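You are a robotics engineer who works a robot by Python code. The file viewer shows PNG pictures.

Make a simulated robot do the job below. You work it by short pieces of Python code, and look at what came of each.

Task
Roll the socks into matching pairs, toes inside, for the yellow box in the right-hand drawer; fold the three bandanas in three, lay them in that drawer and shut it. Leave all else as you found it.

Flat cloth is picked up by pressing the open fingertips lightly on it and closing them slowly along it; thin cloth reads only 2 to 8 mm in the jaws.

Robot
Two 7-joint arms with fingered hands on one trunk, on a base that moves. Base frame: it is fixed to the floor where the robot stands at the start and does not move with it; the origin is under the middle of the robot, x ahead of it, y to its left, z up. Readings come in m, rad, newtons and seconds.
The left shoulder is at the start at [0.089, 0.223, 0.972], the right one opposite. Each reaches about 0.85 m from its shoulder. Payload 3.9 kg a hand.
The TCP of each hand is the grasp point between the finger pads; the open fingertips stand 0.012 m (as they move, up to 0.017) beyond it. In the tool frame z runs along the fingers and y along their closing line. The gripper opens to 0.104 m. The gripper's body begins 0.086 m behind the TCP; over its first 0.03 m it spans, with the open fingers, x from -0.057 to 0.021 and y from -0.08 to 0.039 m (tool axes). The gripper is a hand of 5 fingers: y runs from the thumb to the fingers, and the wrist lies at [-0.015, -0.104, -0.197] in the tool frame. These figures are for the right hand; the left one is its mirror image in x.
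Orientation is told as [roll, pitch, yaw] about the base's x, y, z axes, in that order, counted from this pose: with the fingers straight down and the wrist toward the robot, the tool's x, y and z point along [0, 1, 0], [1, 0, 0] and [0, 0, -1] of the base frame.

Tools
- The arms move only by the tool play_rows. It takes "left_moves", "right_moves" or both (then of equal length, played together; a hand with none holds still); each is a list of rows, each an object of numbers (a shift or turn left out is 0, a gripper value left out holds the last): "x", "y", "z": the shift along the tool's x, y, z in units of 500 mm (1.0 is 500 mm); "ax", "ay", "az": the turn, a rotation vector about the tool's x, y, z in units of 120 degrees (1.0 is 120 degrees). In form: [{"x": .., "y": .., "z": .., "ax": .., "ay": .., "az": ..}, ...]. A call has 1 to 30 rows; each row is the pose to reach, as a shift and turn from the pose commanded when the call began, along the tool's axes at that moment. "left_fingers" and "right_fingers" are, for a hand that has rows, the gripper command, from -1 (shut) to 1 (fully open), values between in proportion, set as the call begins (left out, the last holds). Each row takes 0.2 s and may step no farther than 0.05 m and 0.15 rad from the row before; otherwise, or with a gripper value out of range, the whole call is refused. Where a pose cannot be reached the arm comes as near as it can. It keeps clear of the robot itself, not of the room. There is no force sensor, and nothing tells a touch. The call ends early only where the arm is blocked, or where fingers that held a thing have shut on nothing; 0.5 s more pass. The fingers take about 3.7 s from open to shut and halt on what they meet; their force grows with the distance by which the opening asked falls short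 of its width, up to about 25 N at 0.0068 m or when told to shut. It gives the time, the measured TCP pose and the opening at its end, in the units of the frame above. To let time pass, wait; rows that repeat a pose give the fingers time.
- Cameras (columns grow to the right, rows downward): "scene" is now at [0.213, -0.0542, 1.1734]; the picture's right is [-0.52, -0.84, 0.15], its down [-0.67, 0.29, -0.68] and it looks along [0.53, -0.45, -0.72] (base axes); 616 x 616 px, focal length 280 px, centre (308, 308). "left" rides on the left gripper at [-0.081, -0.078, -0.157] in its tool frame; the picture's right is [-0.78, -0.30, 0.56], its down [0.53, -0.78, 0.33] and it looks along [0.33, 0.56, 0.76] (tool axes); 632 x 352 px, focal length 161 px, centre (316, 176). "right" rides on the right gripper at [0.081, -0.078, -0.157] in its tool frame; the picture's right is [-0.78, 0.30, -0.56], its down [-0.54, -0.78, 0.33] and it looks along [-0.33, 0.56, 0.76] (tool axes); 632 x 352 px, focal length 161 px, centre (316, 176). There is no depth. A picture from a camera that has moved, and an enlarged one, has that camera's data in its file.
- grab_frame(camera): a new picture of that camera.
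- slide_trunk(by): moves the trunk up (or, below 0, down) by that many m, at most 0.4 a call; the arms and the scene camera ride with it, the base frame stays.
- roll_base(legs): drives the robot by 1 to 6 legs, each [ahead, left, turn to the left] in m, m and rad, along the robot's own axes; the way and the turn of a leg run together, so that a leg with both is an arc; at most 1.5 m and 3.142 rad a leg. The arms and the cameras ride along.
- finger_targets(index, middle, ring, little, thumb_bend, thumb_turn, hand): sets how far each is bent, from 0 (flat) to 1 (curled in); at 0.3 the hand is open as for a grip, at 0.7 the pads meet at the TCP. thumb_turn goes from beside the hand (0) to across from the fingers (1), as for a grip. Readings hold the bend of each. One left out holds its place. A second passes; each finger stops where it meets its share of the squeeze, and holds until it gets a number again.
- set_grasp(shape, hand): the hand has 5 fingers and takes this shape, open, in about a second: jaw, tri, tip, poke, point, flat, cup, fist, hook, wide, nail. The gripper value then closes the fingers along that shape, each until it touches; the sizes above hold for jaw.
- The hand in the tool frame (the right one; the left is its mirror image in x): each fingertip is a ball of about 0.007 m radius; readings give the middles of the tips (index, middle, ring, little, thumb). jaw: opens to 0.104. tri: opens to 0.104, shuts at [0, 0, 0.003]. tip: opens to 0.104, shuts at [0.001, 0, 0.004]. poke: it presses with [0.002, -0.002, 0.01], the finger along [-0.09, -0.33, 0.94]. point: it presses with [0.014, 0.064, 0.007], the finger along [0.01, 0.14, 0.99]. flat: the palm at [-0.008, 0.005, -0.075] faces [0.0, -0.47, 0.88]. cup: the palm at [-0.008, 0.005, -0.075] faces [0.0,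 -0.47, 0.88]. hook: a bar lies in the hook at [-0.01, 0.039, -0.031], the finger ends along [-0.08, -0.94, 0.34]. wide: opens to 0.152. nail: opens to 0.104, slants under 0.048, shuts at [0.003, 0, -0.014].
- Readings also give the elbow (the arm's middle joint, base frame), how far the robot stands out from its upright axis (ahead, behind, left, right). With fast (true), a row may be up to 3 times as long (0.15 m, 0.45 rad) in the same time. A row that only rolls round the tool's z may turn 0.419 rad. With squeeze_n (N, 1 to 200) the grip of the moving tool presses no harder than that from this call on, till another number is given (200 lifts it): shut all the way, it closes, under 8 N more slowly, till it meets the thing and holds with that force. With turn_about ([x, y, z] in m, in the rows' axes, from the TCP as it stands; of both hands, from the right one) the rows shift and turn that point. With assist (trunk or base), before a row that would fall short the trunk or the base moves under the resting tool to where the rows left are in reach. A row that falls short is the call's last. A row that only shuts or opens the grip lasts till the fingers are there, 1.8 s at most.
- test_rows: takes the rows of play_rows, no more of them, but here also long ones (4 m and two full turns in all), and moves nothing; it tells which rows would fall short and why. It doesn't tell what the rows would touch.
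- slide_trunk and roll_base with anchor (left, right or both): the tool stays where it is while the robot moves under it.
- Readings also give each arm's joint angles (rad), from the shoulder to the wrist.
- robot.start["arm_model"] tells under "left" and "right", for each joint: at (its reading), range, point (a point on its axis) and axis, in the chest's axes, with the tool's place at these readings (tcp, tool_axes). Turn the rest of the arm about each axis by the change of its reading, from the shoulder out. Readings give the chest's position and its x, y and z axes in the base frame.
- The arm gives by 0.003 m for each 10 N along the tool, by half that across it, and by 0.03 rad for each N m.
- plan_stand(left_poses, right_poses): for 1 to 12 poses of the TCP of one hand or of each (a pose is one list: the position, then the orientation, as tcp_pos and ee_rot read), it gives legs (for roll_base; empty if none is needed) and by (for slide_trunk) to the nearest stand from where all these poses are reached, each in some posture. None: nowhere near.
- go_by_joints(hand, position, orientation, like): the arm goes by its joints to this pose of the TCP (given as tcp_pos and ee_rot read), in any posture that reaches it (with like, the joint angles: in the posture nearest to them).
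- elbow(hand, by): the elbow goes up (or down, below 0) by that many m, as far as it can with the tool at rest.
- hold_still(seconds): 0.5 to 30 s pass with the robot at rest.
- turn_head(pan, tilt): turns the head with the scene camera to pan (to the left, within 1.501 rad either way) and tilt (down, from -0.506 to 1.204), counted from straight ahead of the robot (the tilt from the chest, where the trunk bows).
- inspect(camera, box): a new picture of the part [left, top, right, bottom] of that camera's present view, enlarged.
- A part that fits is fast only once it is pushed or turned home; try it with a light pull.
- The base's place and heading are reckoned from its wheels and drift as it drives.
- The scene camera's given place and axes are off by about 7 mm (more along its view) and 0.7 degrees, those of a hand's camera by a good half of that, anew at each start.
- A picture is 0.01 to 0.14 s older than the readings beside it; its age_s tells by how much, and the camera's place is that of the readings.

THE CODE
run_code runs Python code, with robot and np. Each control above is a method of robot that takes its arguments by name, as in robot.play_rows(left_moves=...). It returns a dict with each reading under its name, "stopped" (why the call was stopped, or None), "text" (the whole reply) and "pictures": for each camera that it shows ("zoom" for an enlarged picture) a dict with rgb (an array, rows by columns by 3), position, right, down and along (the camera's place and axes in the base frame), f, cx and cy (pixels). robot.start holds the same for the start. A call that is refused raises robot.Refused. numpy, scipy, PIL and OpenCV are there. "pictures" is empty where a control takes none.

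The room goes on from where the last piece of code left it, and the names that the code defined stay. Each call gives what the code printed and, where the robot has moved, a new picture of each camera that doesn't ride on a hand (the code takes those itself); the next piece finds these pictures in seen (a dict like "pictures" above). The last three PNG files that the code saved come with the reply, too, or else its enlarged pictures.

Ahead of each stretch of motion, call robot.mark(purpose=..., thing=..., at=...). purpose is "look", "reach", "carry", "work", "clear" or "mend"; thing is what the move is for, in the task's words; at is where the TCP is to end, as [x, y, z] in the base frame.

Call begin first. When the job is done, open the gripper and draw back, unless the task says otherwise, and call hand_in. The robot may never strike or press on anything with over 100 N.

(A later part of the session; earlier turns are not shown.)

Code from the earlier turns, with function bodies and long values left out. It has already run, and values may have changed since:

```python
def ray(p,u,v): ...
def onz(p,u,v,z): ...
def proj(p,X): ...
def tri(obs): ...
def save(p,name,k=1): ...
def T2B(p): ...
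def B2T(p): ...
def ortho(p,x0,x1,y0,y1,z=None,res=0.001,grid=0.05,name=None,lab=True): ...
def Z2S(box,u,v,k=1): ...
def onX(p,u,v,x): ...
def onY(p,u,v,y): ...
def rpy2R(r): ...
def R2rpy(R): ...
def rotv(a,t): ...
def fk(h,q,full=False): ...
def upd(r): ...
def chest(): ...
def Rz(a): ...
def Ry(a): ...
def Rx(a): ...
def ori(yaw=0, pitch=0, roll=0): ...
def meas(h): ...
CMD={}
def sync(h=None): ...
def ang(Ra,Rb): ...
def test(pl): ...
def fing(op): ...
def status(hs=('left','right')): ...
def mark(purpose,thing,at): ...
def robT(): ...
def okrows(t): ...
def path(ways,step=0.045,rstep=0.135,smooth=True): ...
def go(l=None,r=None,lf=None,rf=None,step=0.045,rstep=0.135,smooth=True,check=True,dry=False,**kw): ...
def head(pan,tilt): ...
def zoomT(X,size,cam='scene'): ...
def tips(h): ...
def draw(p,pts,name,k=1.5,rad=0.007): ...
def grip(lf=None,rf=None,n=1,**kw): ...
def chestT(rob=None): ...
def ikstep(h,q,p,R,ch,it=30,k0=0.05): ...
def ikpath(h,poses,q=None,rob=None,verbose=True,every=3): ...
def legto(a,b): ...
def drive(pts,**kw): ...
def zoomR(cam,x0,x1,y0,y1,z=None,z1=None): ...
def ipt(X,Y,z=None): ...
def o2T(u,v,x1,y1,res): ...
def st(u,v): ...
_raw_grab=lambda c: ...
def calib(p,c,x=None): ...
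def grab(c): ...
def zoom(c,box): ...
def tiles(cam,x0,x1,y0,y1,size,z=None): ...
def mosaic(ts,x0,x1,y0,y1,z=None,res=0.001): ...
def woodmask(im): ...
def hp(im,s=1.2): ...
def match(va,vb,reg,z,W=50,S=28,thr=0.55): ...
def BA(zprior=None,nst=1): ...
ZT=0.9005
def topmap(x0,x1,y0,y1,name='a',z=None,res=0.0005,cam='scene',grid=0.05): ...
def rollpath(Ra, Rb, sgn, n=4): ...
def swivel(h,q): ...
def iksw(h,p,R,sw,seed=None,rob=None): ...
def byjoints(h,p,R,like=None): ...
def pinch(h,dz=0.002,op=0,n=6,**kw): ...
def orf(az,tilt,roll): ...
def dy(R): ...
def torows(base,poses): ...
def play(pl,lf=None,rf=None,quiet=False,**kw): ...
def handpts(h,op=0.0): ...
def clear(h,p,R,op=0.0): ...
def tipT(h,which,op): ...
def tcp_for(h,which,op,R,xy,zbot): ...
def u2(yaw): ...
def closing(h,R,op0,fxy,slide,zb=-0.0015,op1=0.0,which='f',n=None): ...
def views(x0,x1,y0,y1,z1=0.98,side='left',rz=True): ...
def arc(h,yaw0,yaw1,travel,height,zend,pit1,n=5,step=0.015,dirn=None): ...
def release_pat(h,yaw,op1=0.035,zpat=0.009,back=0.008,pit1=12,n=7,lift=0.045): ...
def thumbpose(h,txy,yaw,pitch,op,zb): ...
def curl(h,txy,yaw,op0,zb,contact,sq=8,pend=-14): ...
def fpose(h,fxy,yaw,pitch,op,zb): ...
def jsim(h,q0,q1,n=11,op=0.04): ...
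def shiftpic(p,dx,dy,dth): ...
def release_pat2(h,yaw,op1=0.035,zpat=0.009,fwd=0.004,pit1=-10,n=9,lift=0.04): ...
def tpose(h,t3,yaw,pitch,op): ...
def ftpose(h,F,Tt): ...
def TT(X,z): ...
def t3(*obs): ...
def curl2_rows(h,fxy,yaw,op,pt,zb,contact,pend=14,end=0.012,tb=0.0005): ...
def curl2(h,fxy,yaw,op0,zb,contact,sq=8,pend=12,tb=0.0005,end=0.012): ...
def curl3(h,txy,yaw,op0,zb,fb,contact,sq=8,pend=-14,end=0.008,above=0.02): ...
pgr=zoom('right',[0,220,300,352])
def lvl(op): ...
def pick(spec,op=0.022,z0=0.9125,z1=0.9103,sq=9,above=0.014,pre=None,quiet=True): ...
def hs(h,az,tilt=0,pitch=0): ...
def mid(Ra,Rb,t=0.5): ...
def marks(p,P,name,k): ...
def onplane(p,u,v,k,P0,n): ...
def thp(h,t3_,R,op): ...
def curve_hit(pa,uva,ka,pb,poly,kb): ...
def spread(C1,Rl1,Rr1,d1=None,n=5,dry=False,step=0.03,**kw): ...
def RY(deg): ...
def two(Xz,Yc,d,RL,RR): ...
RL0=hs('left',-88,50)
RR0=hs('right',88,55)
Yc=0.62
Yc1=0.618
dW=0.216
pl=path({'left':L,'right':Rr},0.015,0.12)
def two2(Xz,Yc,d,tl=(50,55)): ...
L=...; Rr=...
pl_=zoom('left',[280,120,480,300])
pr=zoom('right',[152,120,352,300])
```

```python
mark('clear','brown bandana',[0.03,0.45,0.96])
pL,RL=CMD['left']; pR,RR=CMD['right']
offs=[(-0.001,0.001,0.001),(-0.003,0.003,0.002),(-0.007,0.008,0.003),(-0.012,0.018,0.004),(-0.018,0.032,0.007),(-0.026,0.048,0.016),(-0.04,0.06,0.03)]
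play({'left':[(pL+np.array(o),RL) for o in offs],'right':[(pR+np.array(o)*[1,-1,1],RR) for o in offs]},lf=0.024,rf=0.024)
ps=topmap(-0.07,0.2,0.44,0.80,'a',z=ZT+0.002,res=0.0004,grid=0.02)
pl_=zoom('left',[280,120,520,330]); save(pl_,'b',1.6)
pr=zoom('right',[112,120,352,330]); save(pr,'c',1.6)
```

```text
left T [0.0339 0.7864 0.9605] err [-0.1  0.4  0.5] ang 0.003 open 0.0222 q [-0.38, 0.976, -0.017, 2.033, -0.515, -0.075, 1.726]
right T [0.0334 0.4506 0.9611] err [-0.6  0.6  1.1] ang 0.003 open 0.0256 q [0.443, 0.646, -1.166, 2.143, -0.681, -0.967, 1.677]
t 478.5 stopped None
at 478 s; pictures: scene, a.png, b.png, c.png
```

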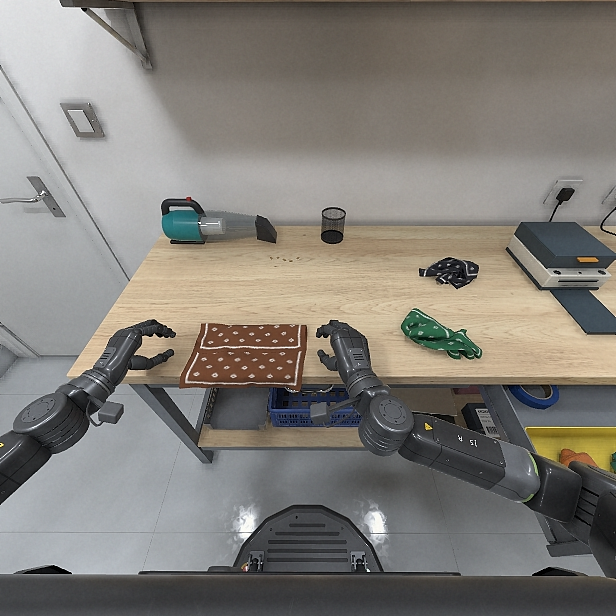

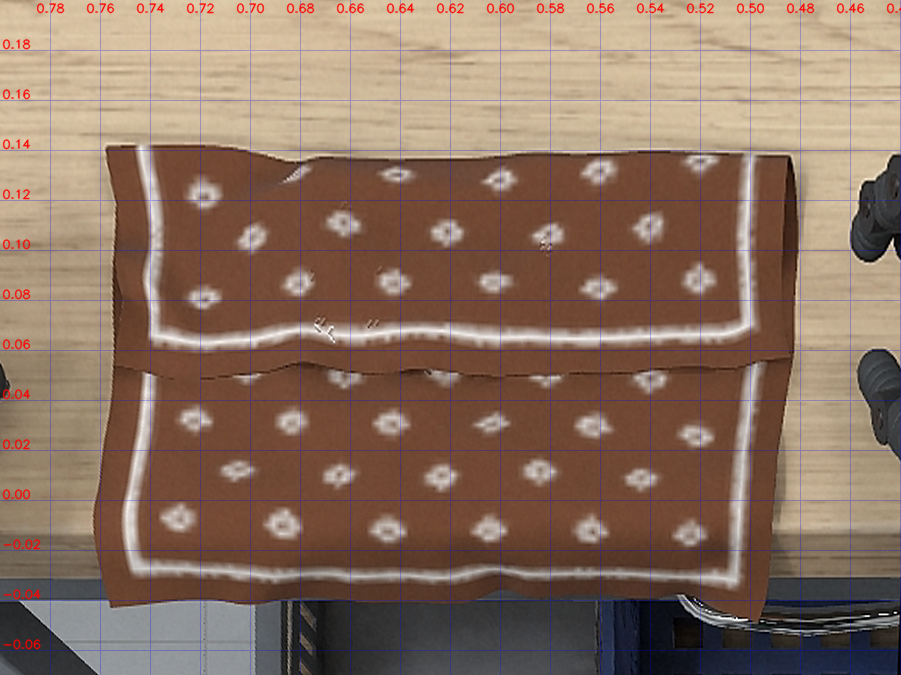

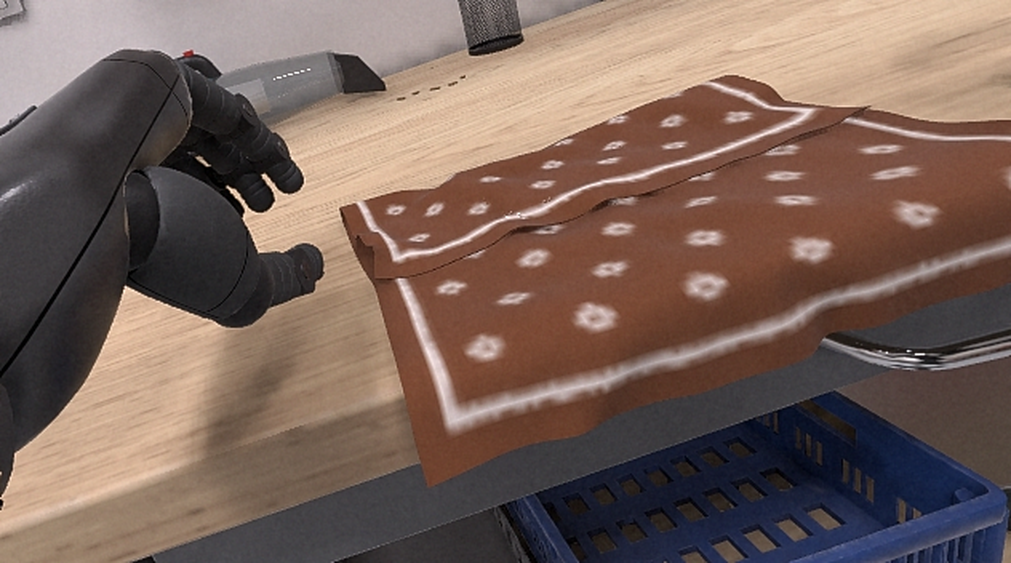

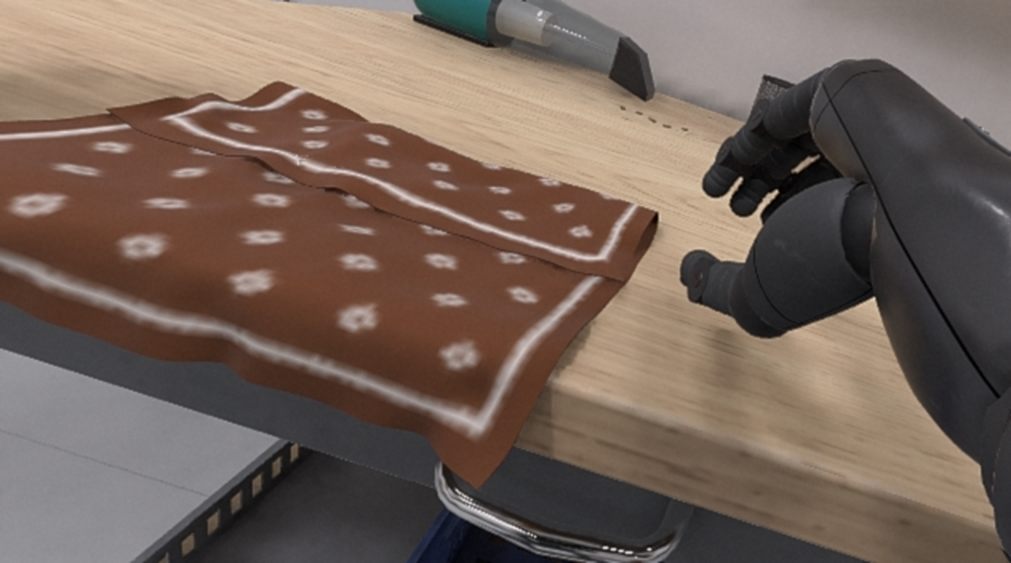

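```python
def t3o(ps,xy,z,*obs):
    uv=proj(ps,T2B(np.array([[xy[0],xy[1],z]])))[0]; return t3((ps,uv[0],uv[1],1),*obs)
zz=ZT+0.002
print('L corner',t3o(ps,(-0.0425,0.756),zz,(pl_,428,487,1.6)),'L white',t3o(ps,(-0.028,0.7455),zz,(pl_,453,424,1.6)))
print('R corner',t3o(ps,(-0.0505,0.4965),zz,(pr,477,489,1.6)),'R white',t3o(ps,(-0.033,0.506),zz,(pr,479,428,1.6)))
print('flap corners',t3o(ps,(0.054,0.754),zz,(pl_,376,277,1.6)),t3o(ps,(0.0585,0.483),zz,(pr,626,283,1.6)))
print('fold ends',t3o(ps,(0.141,0.757),zz,(pl_,341,208,1.6)),t3o(ps,(0.138,0.484),zz,(pr,657,212,1.6)))
p_=topmap(-0.05,0.03,0.3,0.48,'a',z=ZT,res=0.0002,grid=0.01)
```

```text
L corner (array([-0.0305,  0.7676,  0.8792]), array([0.0002, 0.0002])) L white (array([-0.0212,  0.7515,  0.8899]), array([0.0001, 0.0001]))
R corner (array([-0.037 ,  0.4974,  0.8765]), array([0.0002, 0.0002])) R white (array([-0.022 ,  0.5072,  0.882 ]), array([0.0002, 0.0002]))
flap corners (array([0.0521, 0.7529, 0.9062]), array([0.0007, 0.0007])) (array([0.06  , 0.4829, 0.9005]), array([0.0001, 0.0001]))
fold ends (array([0.1327, 0.7523, 0.9127]), array([0.0004, 0.0004])) (array([0.1288, 0.4848, 0.9131]), array([0.0009, 0.0009]))
at 478 s; pictures: a.png
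```

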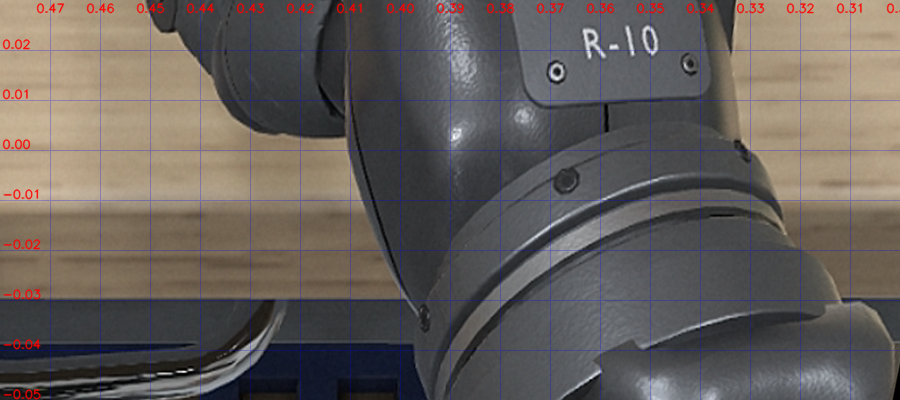

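```python
XE=-0.012
RgL=ori(-22,-70); RgR=ori(45,-70); op=0.05
YL,YR=0.748,0.516
def under(h,Y,Rg,sg):
    R0=CMD[h][1]
    return [(thp(h,[XE-0.036,Y+sg*0.045,0.93],mid(R0,Rg,0.55),0.04),mid(R0,Rg,0.55),0.03),
            (thp(h,[XE-0.040,Y+sg*0.035,0.875],Rg,op),Rg,0.025),(thp(h,[XE-0.028,Y+sg*0.018,0.857],Rg,op),Rg,0.015),(thp(h,[XE-0.0115,Y,0.859],Rg,op),Rg,0.01)]
L=under('left',YL,RgL,1); Rr=under('right',YR,RgR,-1)
pl=path({'left':L,'right':Rr})
ikpath('left',pl['left'],every=4); ikpath('right',pl['right'],every=4)
mark('reach','brown bandana',Rr[-1][0])
if go(l=L,r=Rr,dry=True): go(l=L,r=Rr,lf=op,rf=op)
print(B2T(np.array(tips('left'))).round(4),B2T(np.array(tips('right'))).round(4))
ps=zoomR('scene',-0.07,0.1,0.44,0.82,z=0.86,z1=0.93); save(ps,'a',1.5)
pl_=zoom('left',[280,140,400,280]); save(pl_,'b',1.6)
pr=zoom('right',[232,140,352,280]); save(pr,'c',1.6)
```

```text
0 [0.005 0.79  0.96 ] [-0.51  0.81  0.13  2.07 -0.61  0.05  1.66] err 0.000 0.000 elbow [-0.49  0.95  1.04] d 0.36
4 [-0.044  0.784  0.919] [-0.48  0.21  0.39  1.84 -0.71  0.78  1.14] err 0.000 0.000 elbow [-0.53  0.78  0.95] d 0.42
8 [-0.023  0.752  0.889] [-0.38  0.13  0.32  1.71 -0.71  0.84  0.99] err 0.000 0.000 elbow [-0.5   0.76  0.94] d 0.44
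9 [-0.016  0.745  0.891] [-0.37  0.13  0.3   1.71 -0.72  0.82  0.99] err 0.000 0.000 elbow [-0.5   0.75  0.93] d 0.44
0 [0.006 0.458 0.96 ] [ 0.37  0.68 -1.19  2.16 -0.87 -0.89  1.74] err 0.000 0.000 elbow [-0.29  0.07  1.  ] d 0.33
4 [-0.046  0.483  0.919] [ 0.34  0.72 -1.35  1.88 -1.91 -0.75  2.46] err 0.000 0.000 elbow [-0.3   0.06  1.  ] d 0.40
8 [-0.024  0.515  0.889] [ 0.56  0.6  -1.62  1.66 -1.87 -0.92  2.51] err 0.000 0.000 elbow [-0.24  0.09  1.01] d 0.45
9 [-0.018  0.522  0.891] [ 0.59  0.57 -1.64  1.65 -1.84 -0.92  2.51] err 0.000 0.000 elbow [-0.24  0.1   1.01] d 0.46
10 rows: ['every row is in reach']
left T [-0.0159  0.7458  0.8907] err [-0.2  0.9 -0.1] ang 0.004 open 0.0492 q [-0.393, 0.218, 0.227, 1.7, -0.564, 0.771, 0.878]
right T [-0.0178  0.5225  0.8912] err [-0.3  0.6  0.4] ang 0.006 open 0.0492 q [0.433, 0.562, -1.419, 1.648, -1.993, -0.787, 2.557]
t 481.7 stopped None
[[-0.0042  0.734   0.9191]
 [ 0.0026  0.7503  0.9199]
 [ 0.0055  0.7674  0.9213]
 [-0.0001  0.7843  0.9267]
 [-0.024   0.7486  0.8587]] [[-0.011   0.5369  0.9198]
 [ 0.001   0.5249  0.9198]
 [ 0.0099  0.5103  0.9209]
 [ 0.0118  0.4929  0.9274]
 [-0.0237  0.516   0.8599]]
at 482 s; pictures: scene, a.png, b.png, c.png
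```

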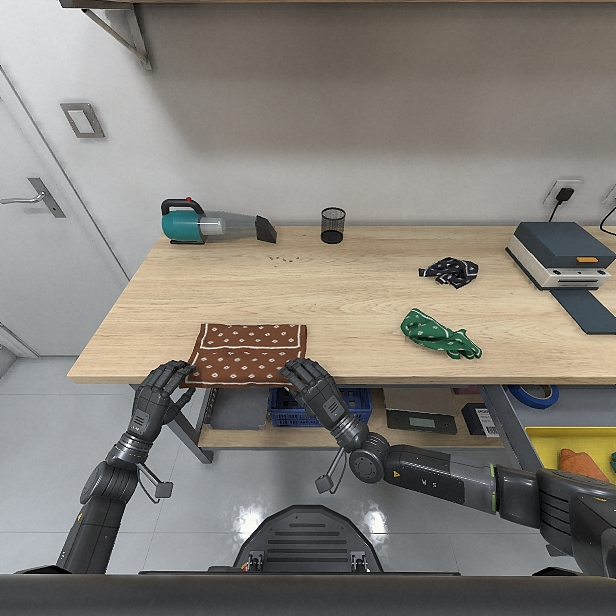

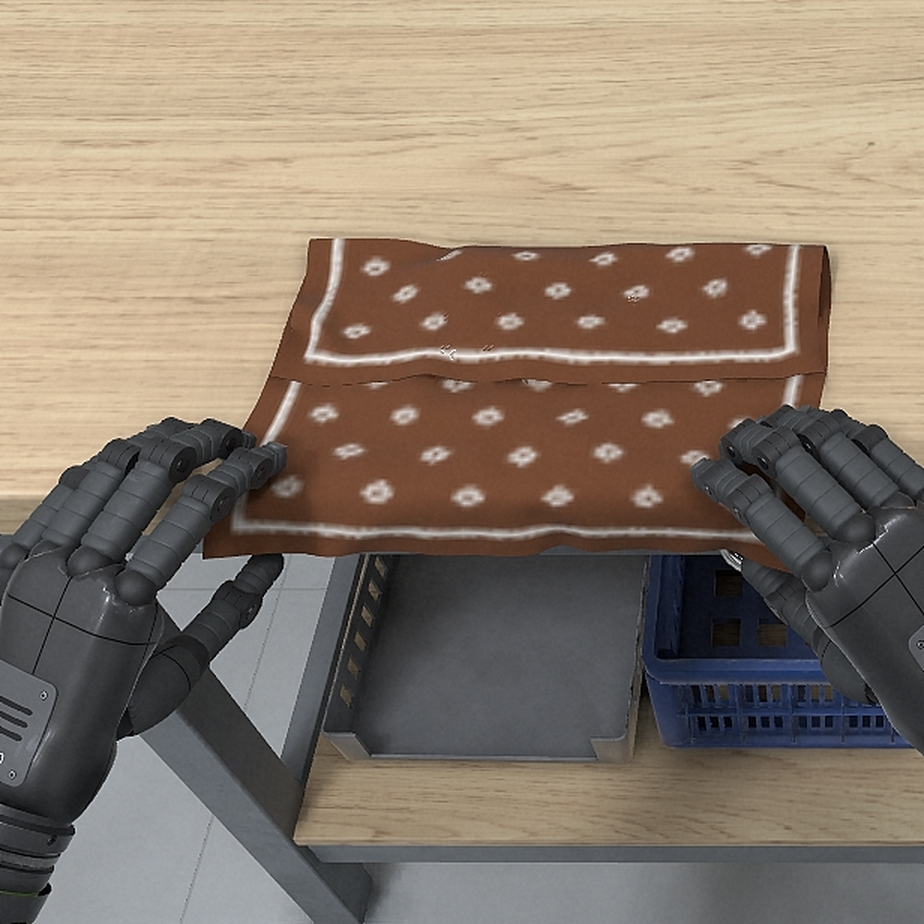

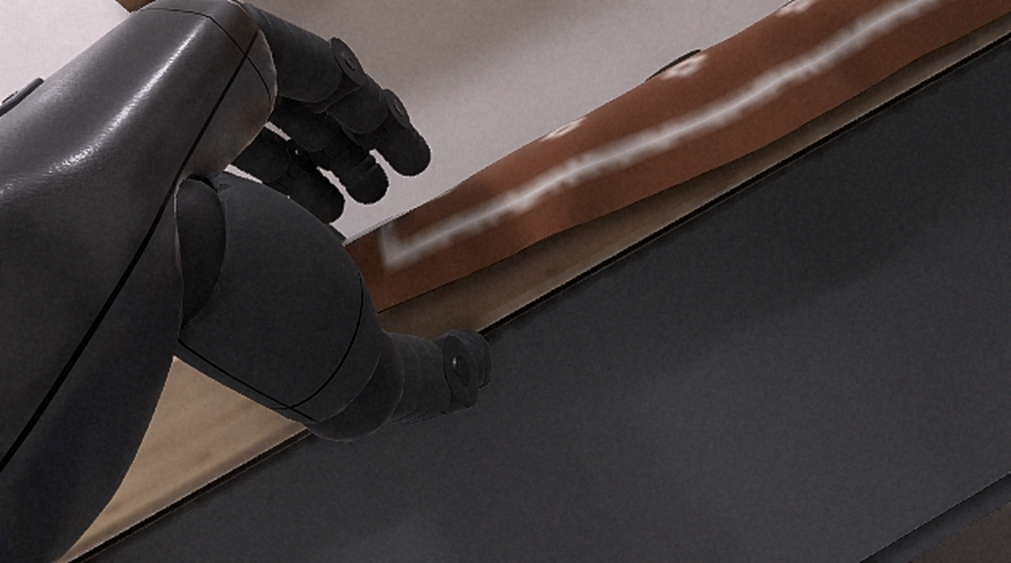

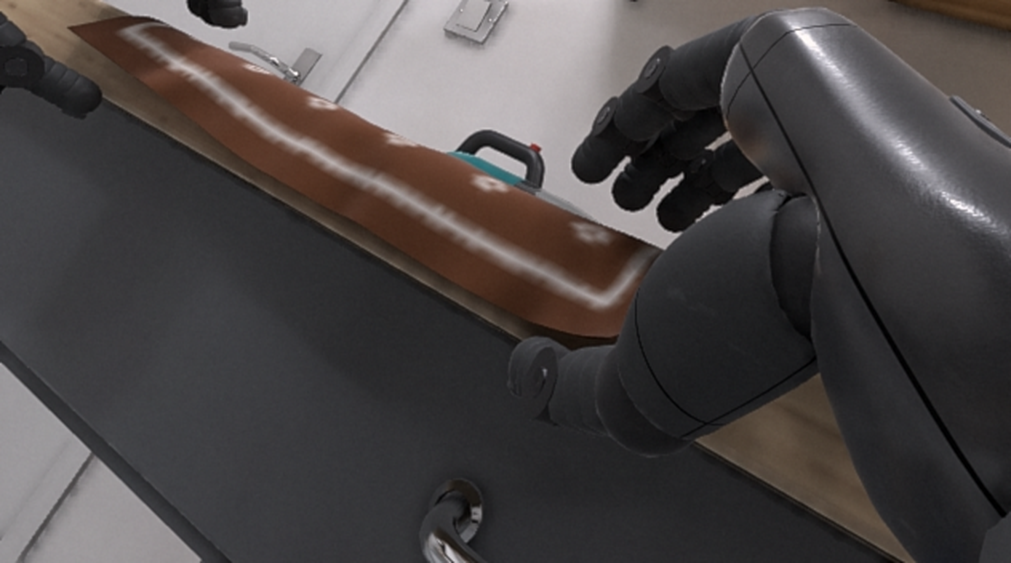

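```python
def rise(h,Y,Rg,op0=0.05,n=9):
    rows=[]
    for i in range(1,n+1):
        o=max(0.0,op0-0.0056*i); z=min(0.899,0.859+0.0056*i); rows.append((thp(h,[XE-0.0098,Y,z],Rg,o),Rg))
    return rows
mark('reach','brown bandana',[-0.02,0.518,0.906])
play({'left':rise('left',YL,RgL),'right':rise('right',YR,RgR)},lf=0,rf=0,squeeze_n=4)
print(B2T(np.array(tips('left'))).round(4)[[0,1,4]],B2T(np.array(tips('right'))).round(4)[[0,1,4]])
ps=zoomR('scene',-0.07,0.1,0.44,0.82,z=0.86,z1=0.93); save(ps,'a',1.5)
pl_=zoom('left',[280,140,400,260]); save(pl_,'b',1.6)
pr=zoom('right',[232,140,352,260]); save(pr,'c',1.6)
```

```text
left T [-0.0224  0.7487  0.9073] err [-0.4  0.7  0. ] ang 0.005 open 0.0 q [-0.428, 0.237, 0.236, 1.77, -0.557, 0.735, 0.906]
right T [-0.0228  0.517   0.908 ] err [-0.9  1.1  0.7] ang 0.006 open 0.0 q [0.424, 0.6, -1.4, 1.726, -1.962, -0.757, 2.513]
t 483.9 stopped None
[[-0.0195  0.7399  0.9095]
 [-0.0127  0.7571  0.908 ]
 [-0.02    0.7499  0.8981]] [[-0.0223  0.5266  0.913 ]
 [-0.0107  0.5141  0.9072]
 [-0.0226  0.5175  0.8982]]
at 484 s; pictures: scene, a.png, b.png, c.png
```

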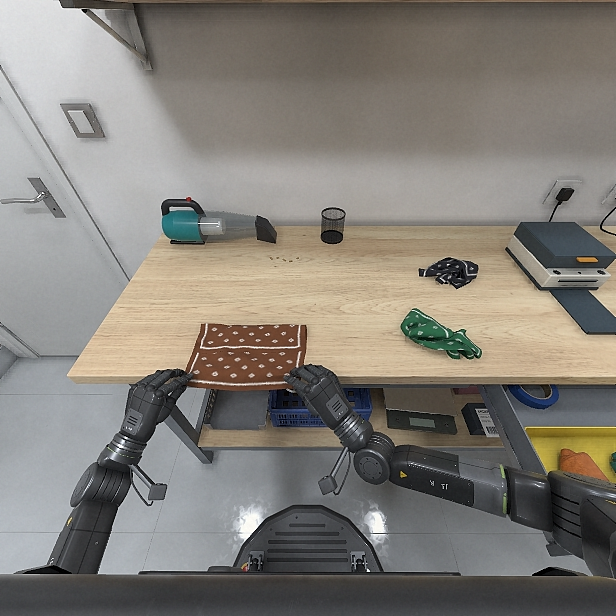

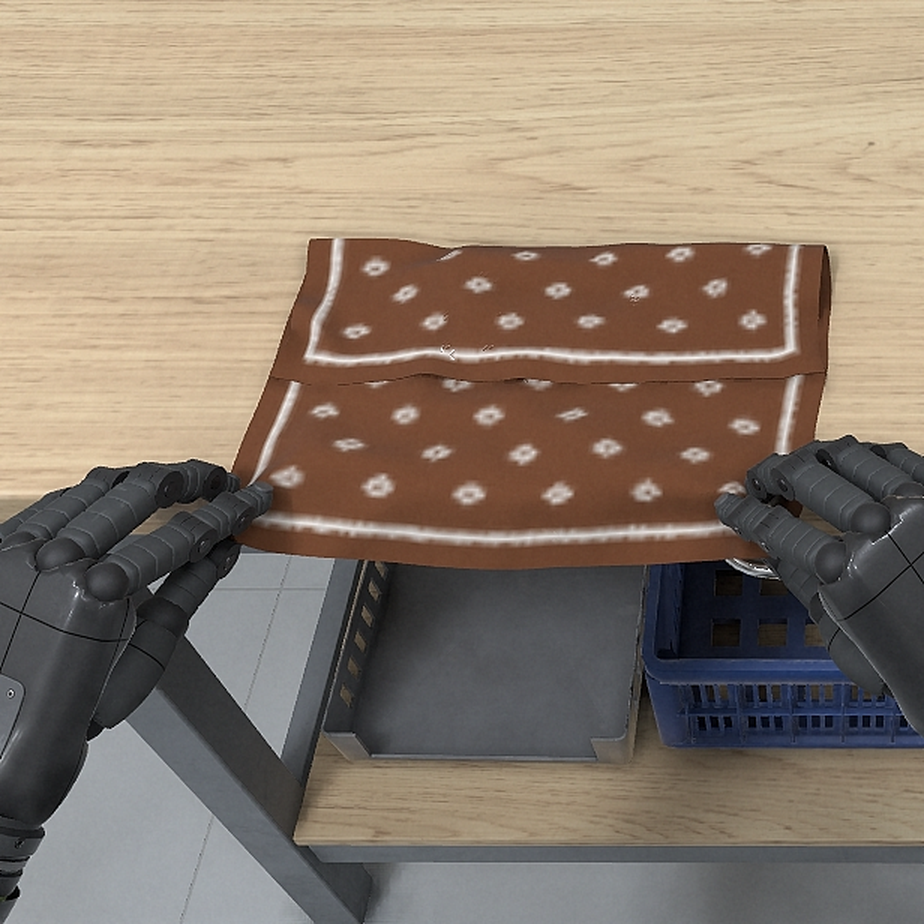

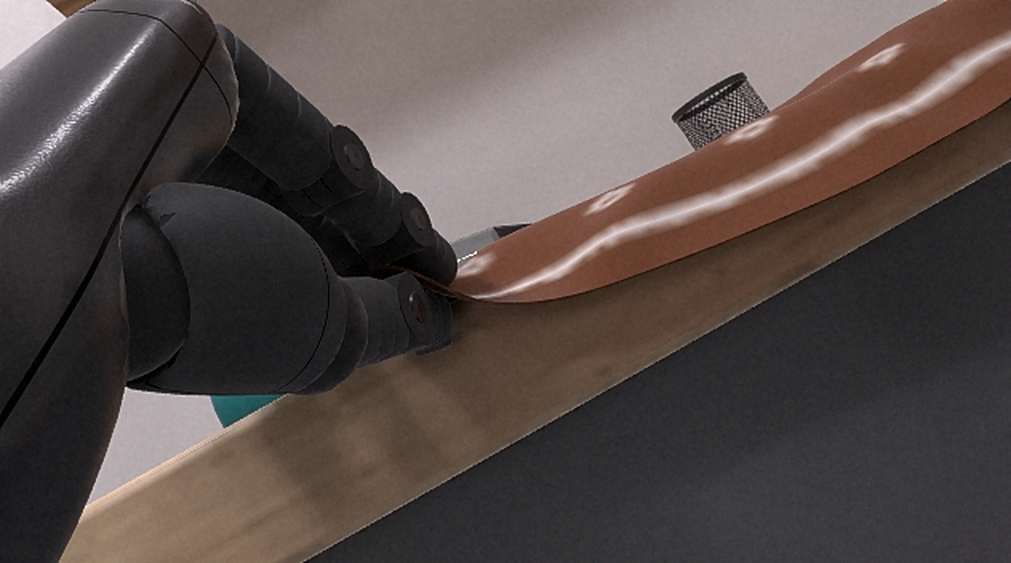

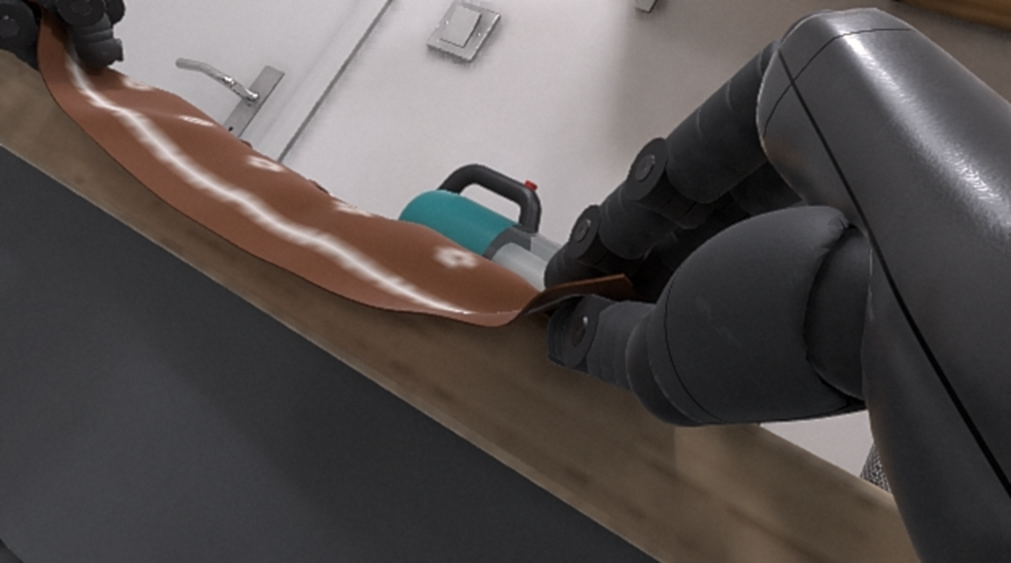

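```python
def flip(Xf,rad,YLe,YRe,pend=36,zend=0.927,n=8):
    out=[]
    for h,Ye,az in(('left',YLe,-88),('right',YRe,88)):
        p0,R0=CMD[h]; R1=RY(pend)@hs(h,az,74); W=[]
        for i in range(1,n+1):
            t=i/n; ph=np.radians(160)*t; r0=Xf-p0[0]; r=r0+(rad-r0)*min(1,2*t)
            z=p0[2]+(rad-0.006)*np.sin(ph); z+=(zend-(p0[2]+(rad-0.006)*np.sin(np.radians(160))))*t**2
            W.append((np.array([Xf-r*np.cos(ph),p0[1]+(Ye-p0[1])*t,z]),mid(R0,R1,t),0.016))
        out.append(W)
    return out
L,Rr=flip(0.049,0.068,0.735,0.503)
print([w[0].round(3).tolist() for w in L])
pl=path({'left':L,'right':Rr},rstep=0.13)
ikpath('left',pl['left'],every=3); ikpath('right',pl['right'],every=3)
mark('work','brown bandana',Rr[-1][0])
print(go(l=L,r=Rr,dry=True,rstep=0.13))
```

```text
[[-0.017, 0.746, 0.928], [-0.004, 0.745, 0.947], [0.015, 0.743, 0.961], [0.037, 0.742, 0.968], [0.061, 0.74, 0.968], [0.083, 0.738, 0.96], [0.101, 0.737, 0.946], [0.113, 0.735, 0.927]]
0 [-0.02   0.747  0.919] [-0.48  0.33  0.19  1.91 -0.61  0.5   1.05] err 0.000 0.000 elbow [-0.52  0.82  0.96] d 0.40
3 [-0.002  0.745  0.949] [-0.44  0.97 -0.09  2.19 -0.49 -0.24  1.46] err 0.000 0.000 elbow [-0.46  0.97  1.07] d 0.32
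6 [0.031 0.742 0.967] [ 0.32  1.3  -0.7   2.2   0.36 -0.6   1.22] err 0.000 0.000 elbow [-0.35  1.02  1.15] d 0.32
9 [0.068 0.739 0.966] [ 0.77  1.1  -0.87  1.94  1.   -1.01  0.82] err 0.000 0.000 elbow [-0.27  0.99  1.13] d 0.39
12 [0.1   0.737 0.947] [ 1.    0.84 -0.96  1.52  1.23 -1.35  0.67] err 0.000 0.000 elbow [-0.2   0.94  1.13] d 0.48
14 [0.113 0.735 0.927] [ 1.12  0.67 -1.07  1.16  1.33 -1.5   0.58] err 0.000 0.000 elbow [-0.15  0.9   1.14] d 0.55
0 [-0.02   0.515  0.919] [ 0.34  0.62 -1.26  1.85 -1.75 -0.58  2.34] err 0.000 0.000 elbow [-0.3   0.09  0.99] d 0.41
3 [-0.002  0.512  0.949] [ 0.49  0.63 -1.23  2.11 -0.57 -0.68  1.5 ] err 0.000 0.000 elbow [-0.26  0.08  1.01] d 0.35
6 [0.031 0.51  0.967] [ 0.83  0.58 -1.26  2.1   0.15 -1.01  1.35] err 0.000 0.000 elbow [-0.18  0.1   1.06] d 0.35
9 [0.068 0.507 0.966] [ 1.04  0.46 -1.23  1.84  0.68 -1.19  1.26] err 0.000 0.000 elbow [-0.13  0.13  1.1 ] d 0.41
12 [0.1   0.505 0.947] [ 1.16  0.3  -1.23  1.4   1.06 -1.33  1.12] err 0.000 0.000 elbow [-0.1   0.18  1.12] d 0.51
14 [0.113 0.503 0.927] [ 1.22  0.15 -1.25  1.02  1.25 -1.43  1.  ] err 0.000 0.000 elbow [-0.09  0.23  1.14] d 0.57
15 rows: ['every row is in reach']
True
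at 484 s; pictures: scene
```

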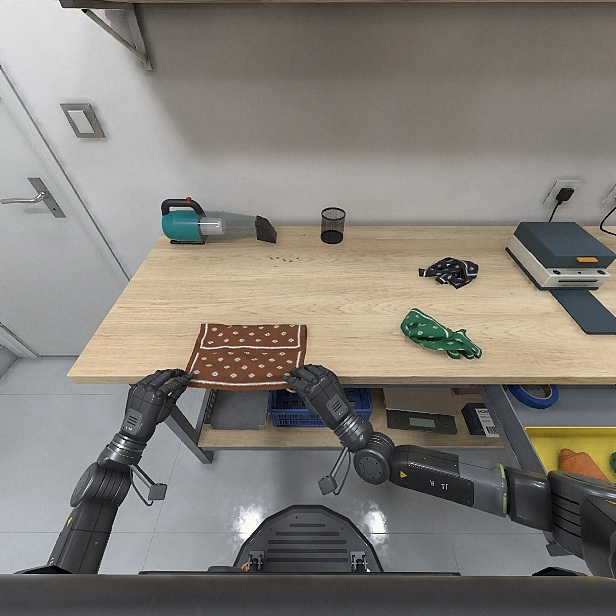

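```python
go(l=L,r=Rr,rstep=0.13)
ps=topmap(-0.0,0.2,0.44,0.80,'a',z=ZT+0.01,res=0.0004,grid=0.02)
pl_=zoom('left',[280,120,480,300]); save(pl_,'b',1.6)
pr=zoom('right',[152,120,352,300]); save(pr,'c',1.6)
```

```text
left T [0.1129 0.7362 0.9273] err [0.  1.2 0.3] ang 0.006 open 0.0 q [1.045, 0.654, -0.918, 1.192, 1.239, -1.566, 0.569]
right T [0.1131 0.5043 0.9268] err [ 0.2  1.3 -0.2] ang 0.003 open 0.0 q [1.194, 0.148, -1.194, 1.052, 1.196, -1.463, 1.011]
t 488.7 stopped None
at 489 s; pictures: scene, a.png, b.png, c.png
```

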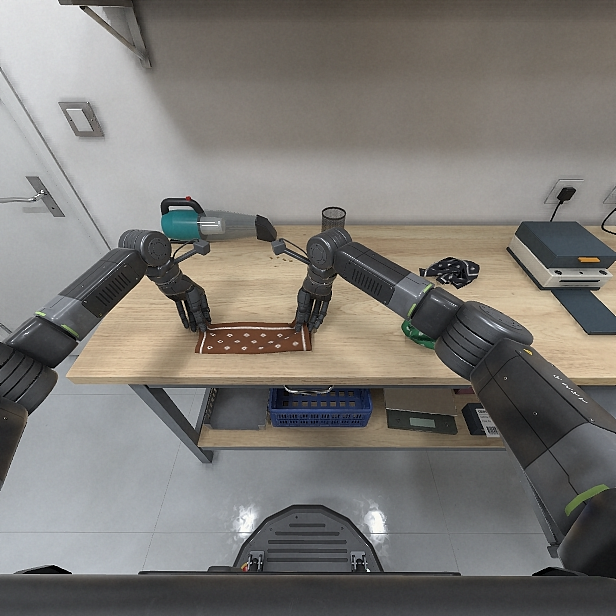

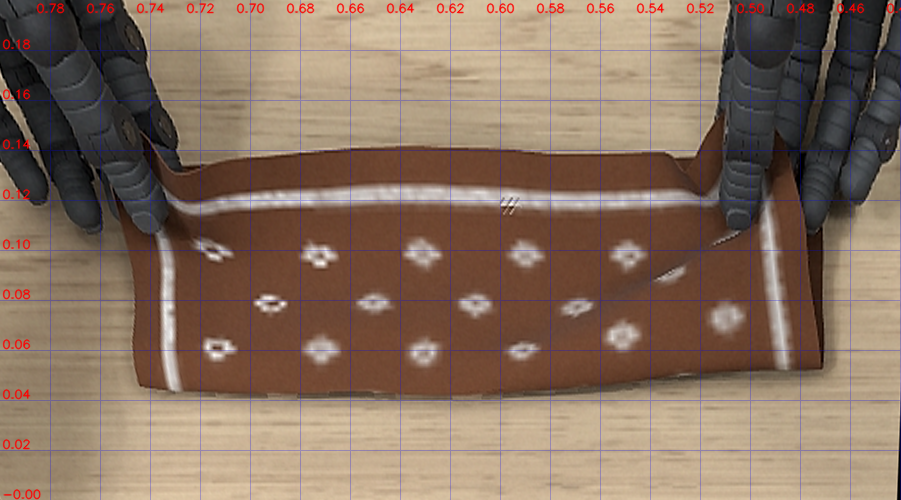

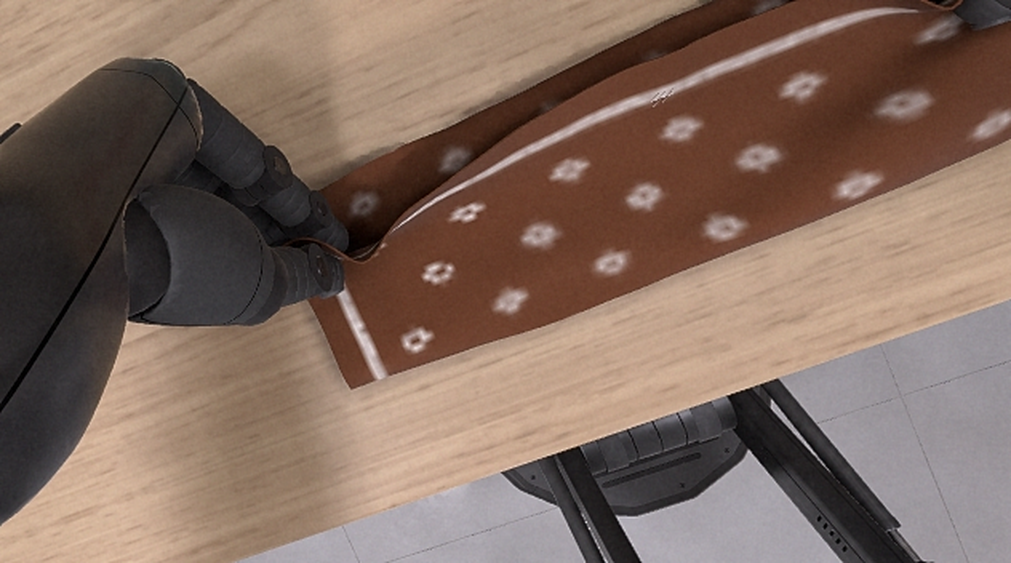

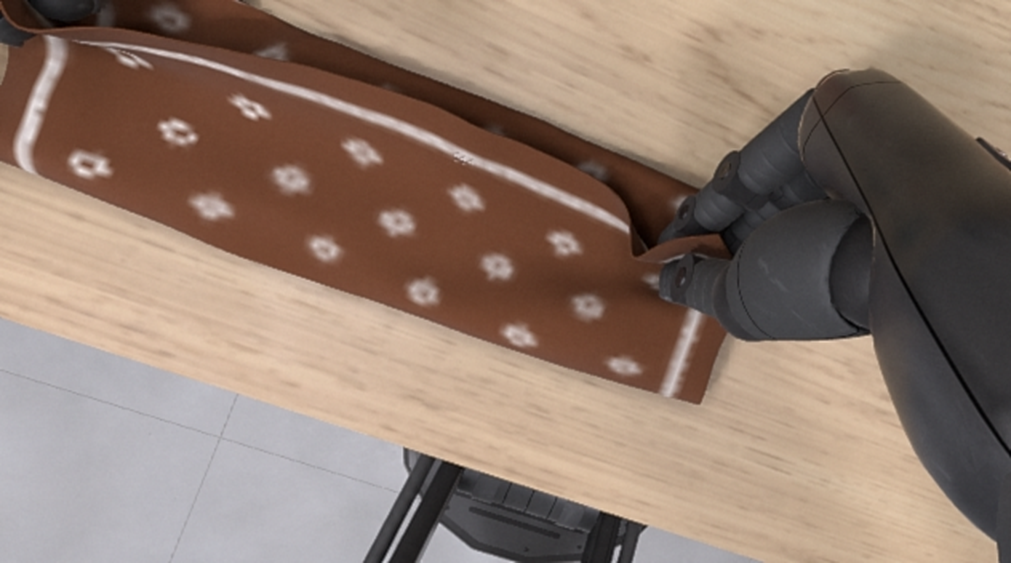

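```python
mark('clear','brown bandana',[0.14,0.44,0.975])
pL,RL=CMD['left']; pR,RR=CMD['right']
offs=[(0.002,0.0,0.002),(0.006,0.002,0.004),(0.012,0.006,0.006),(0.02,0.014,0.008),(0.028,0.028,0.012),(0.032,0.045,0.025),(0.03,0.06,0.05)]
play({'left':[(pL+np.array(o),RY(-3*i)@RL) for i,o in enumerate(offs)],'right':[(pR+np.array(o)*[1,-1,1],RY(-3*i)@RR) for i,o in enumerate(offs)]},lf=0.024,rf=0.024)
ps=topmap(-0.0,0.2,0.44,0.80,'a',z=ZT+0.008,res=0.0004,grid=0.02)
pl_=zoom('left',[280,120,520,330]); save(pl_,'b',1.6)
pr=zoom('right',[112,120,352,330]); save(pr,'c',1.6)
```

```text
left T [0.1416 0.7955 0.9777] err [-1.3  0.5  0.7] ang 0.004 open 0.0252 q [1.012, 0.834, -0.81, 1.354, 1.215, -1.386, 0.487]
right T [0.1416 0.4439 0.9775] err [-1.3  0.9  0.5] ang 0.002 open 0.0236 q [1.225, 0.398, -1.201, 1.414, 1.054, -1.358, 1.094]
t 491.6 stopped None
at 492 s; pictures: scene, a.png, b.png, c.png
```

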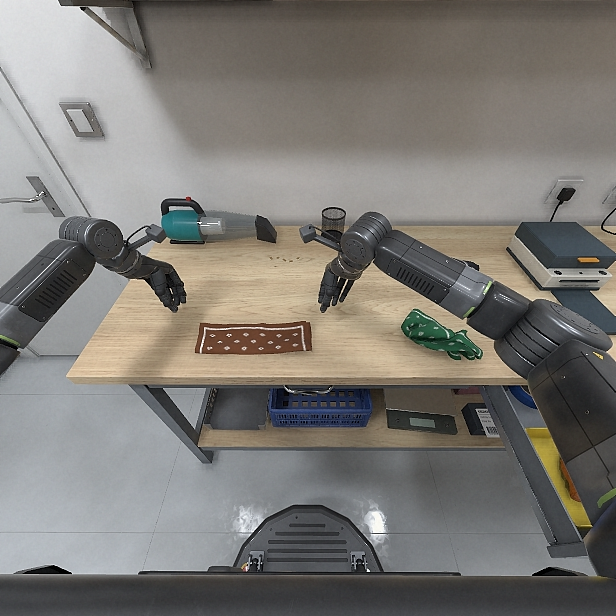

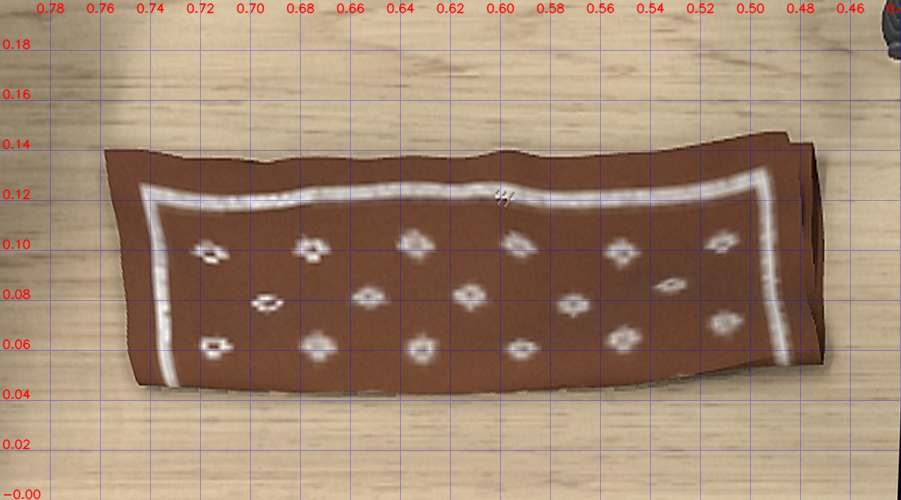

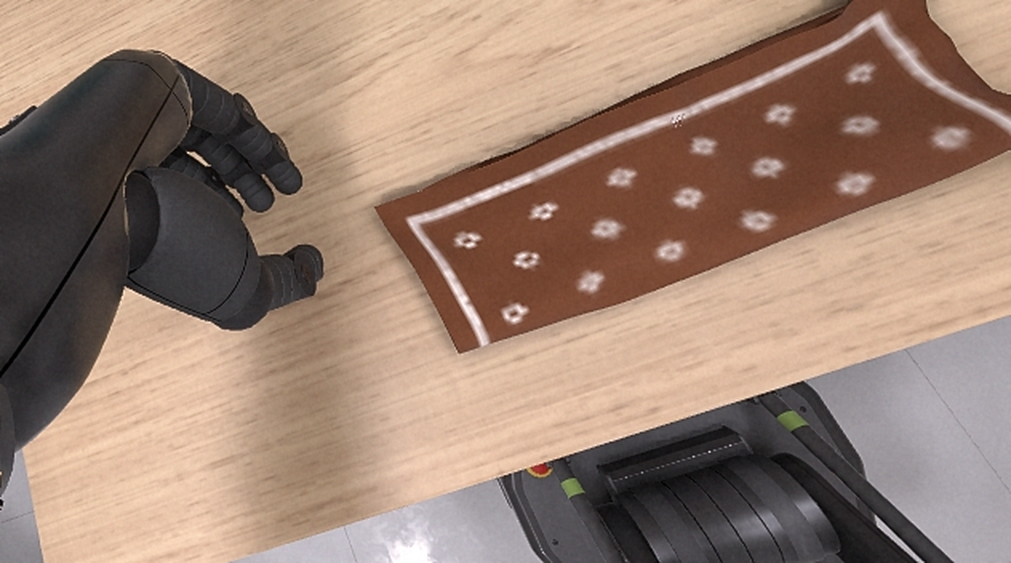

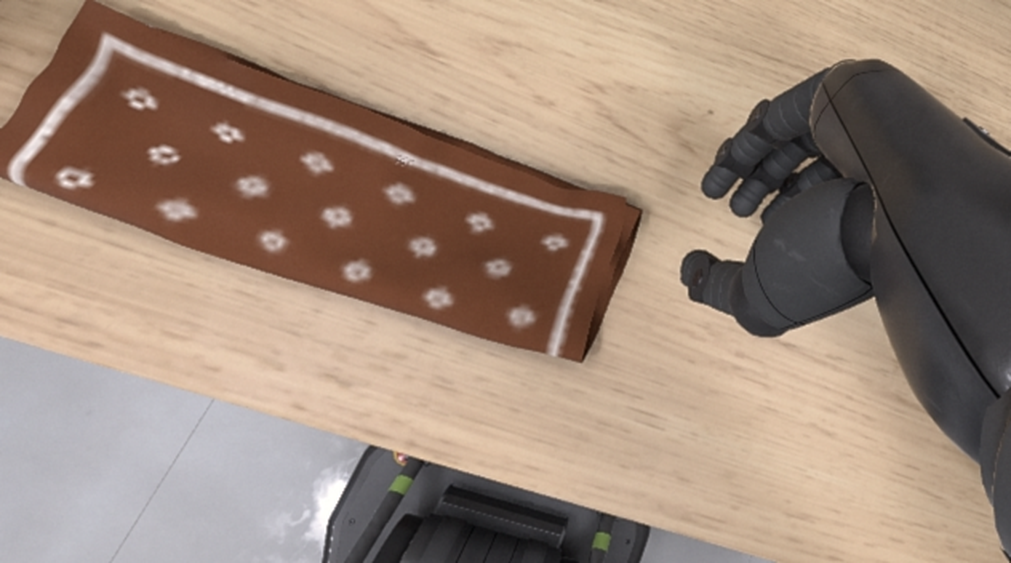

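```python
status()
p=grab('scene'); save(p,'s0',1.5)
```

```text
left T [0.1416 0.7955 0.9777] err [-1.3  0.5  0.7] ang 0.004 open 0.0252 q [1.012, 0.834, -0.81, 1.354, 1.215, -1.386, 0.487]
right T [0.1416 0.4439 0.9775] err [-1.3  0.9  0.5] ang 0.002 open 0.0236 q [1.225, 0.398, -1.201, 1.414, 1.054, -1.358, 1.094]
t 491.6 stopped None
at 492 s; pictures: s0.png
```

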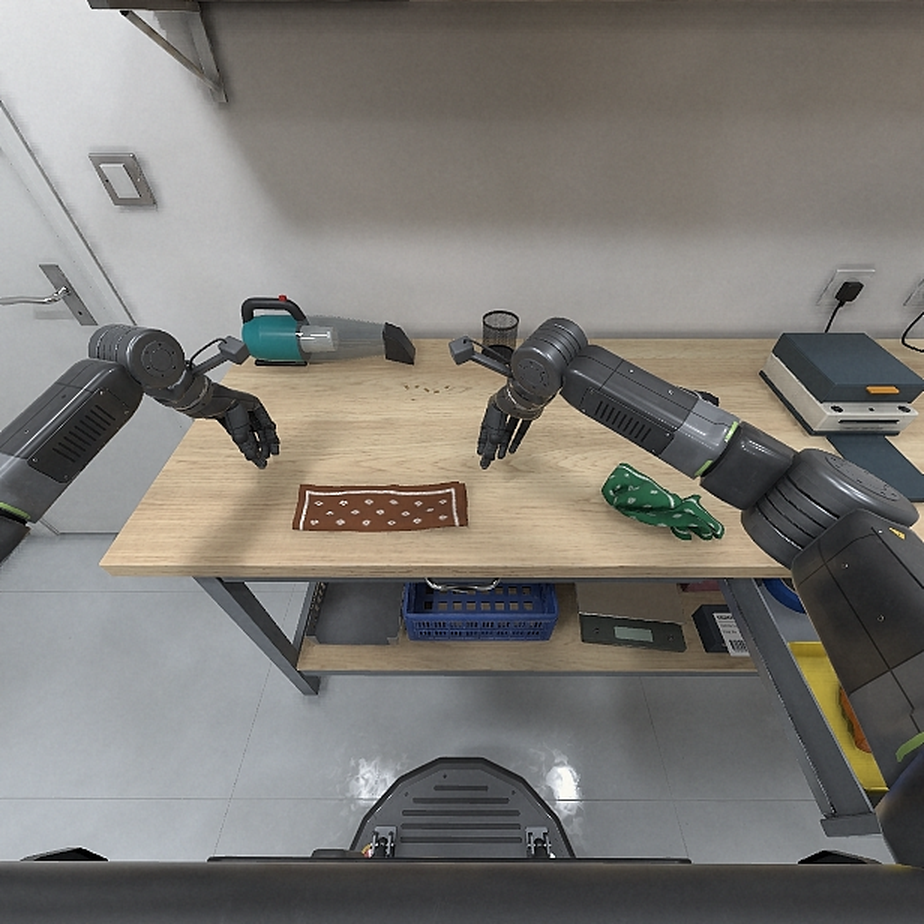

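```python
pg=zoomR('scene',0.0,0.24,0.02,0.29,ZT,ZT+0.04); save(pg,'a',1.5)
try:
    pg2=zoomR('right',0.0,0.24,0.02,0.29,ZT,ZT+0.04); save(pg2,'b',1.5)
except Exception as e: print(e)
save(pgr,'c',1.5)
print(pg['rgb'].shape, pgr['rgb'].shape, B2T(np.array(pgr['position'])))
```

```text
(616, 616, 3) (352, 632, 3) [0.1286 0.0938 1.1319]
at 492 s; pictures: a.png, b.png, c.png
```

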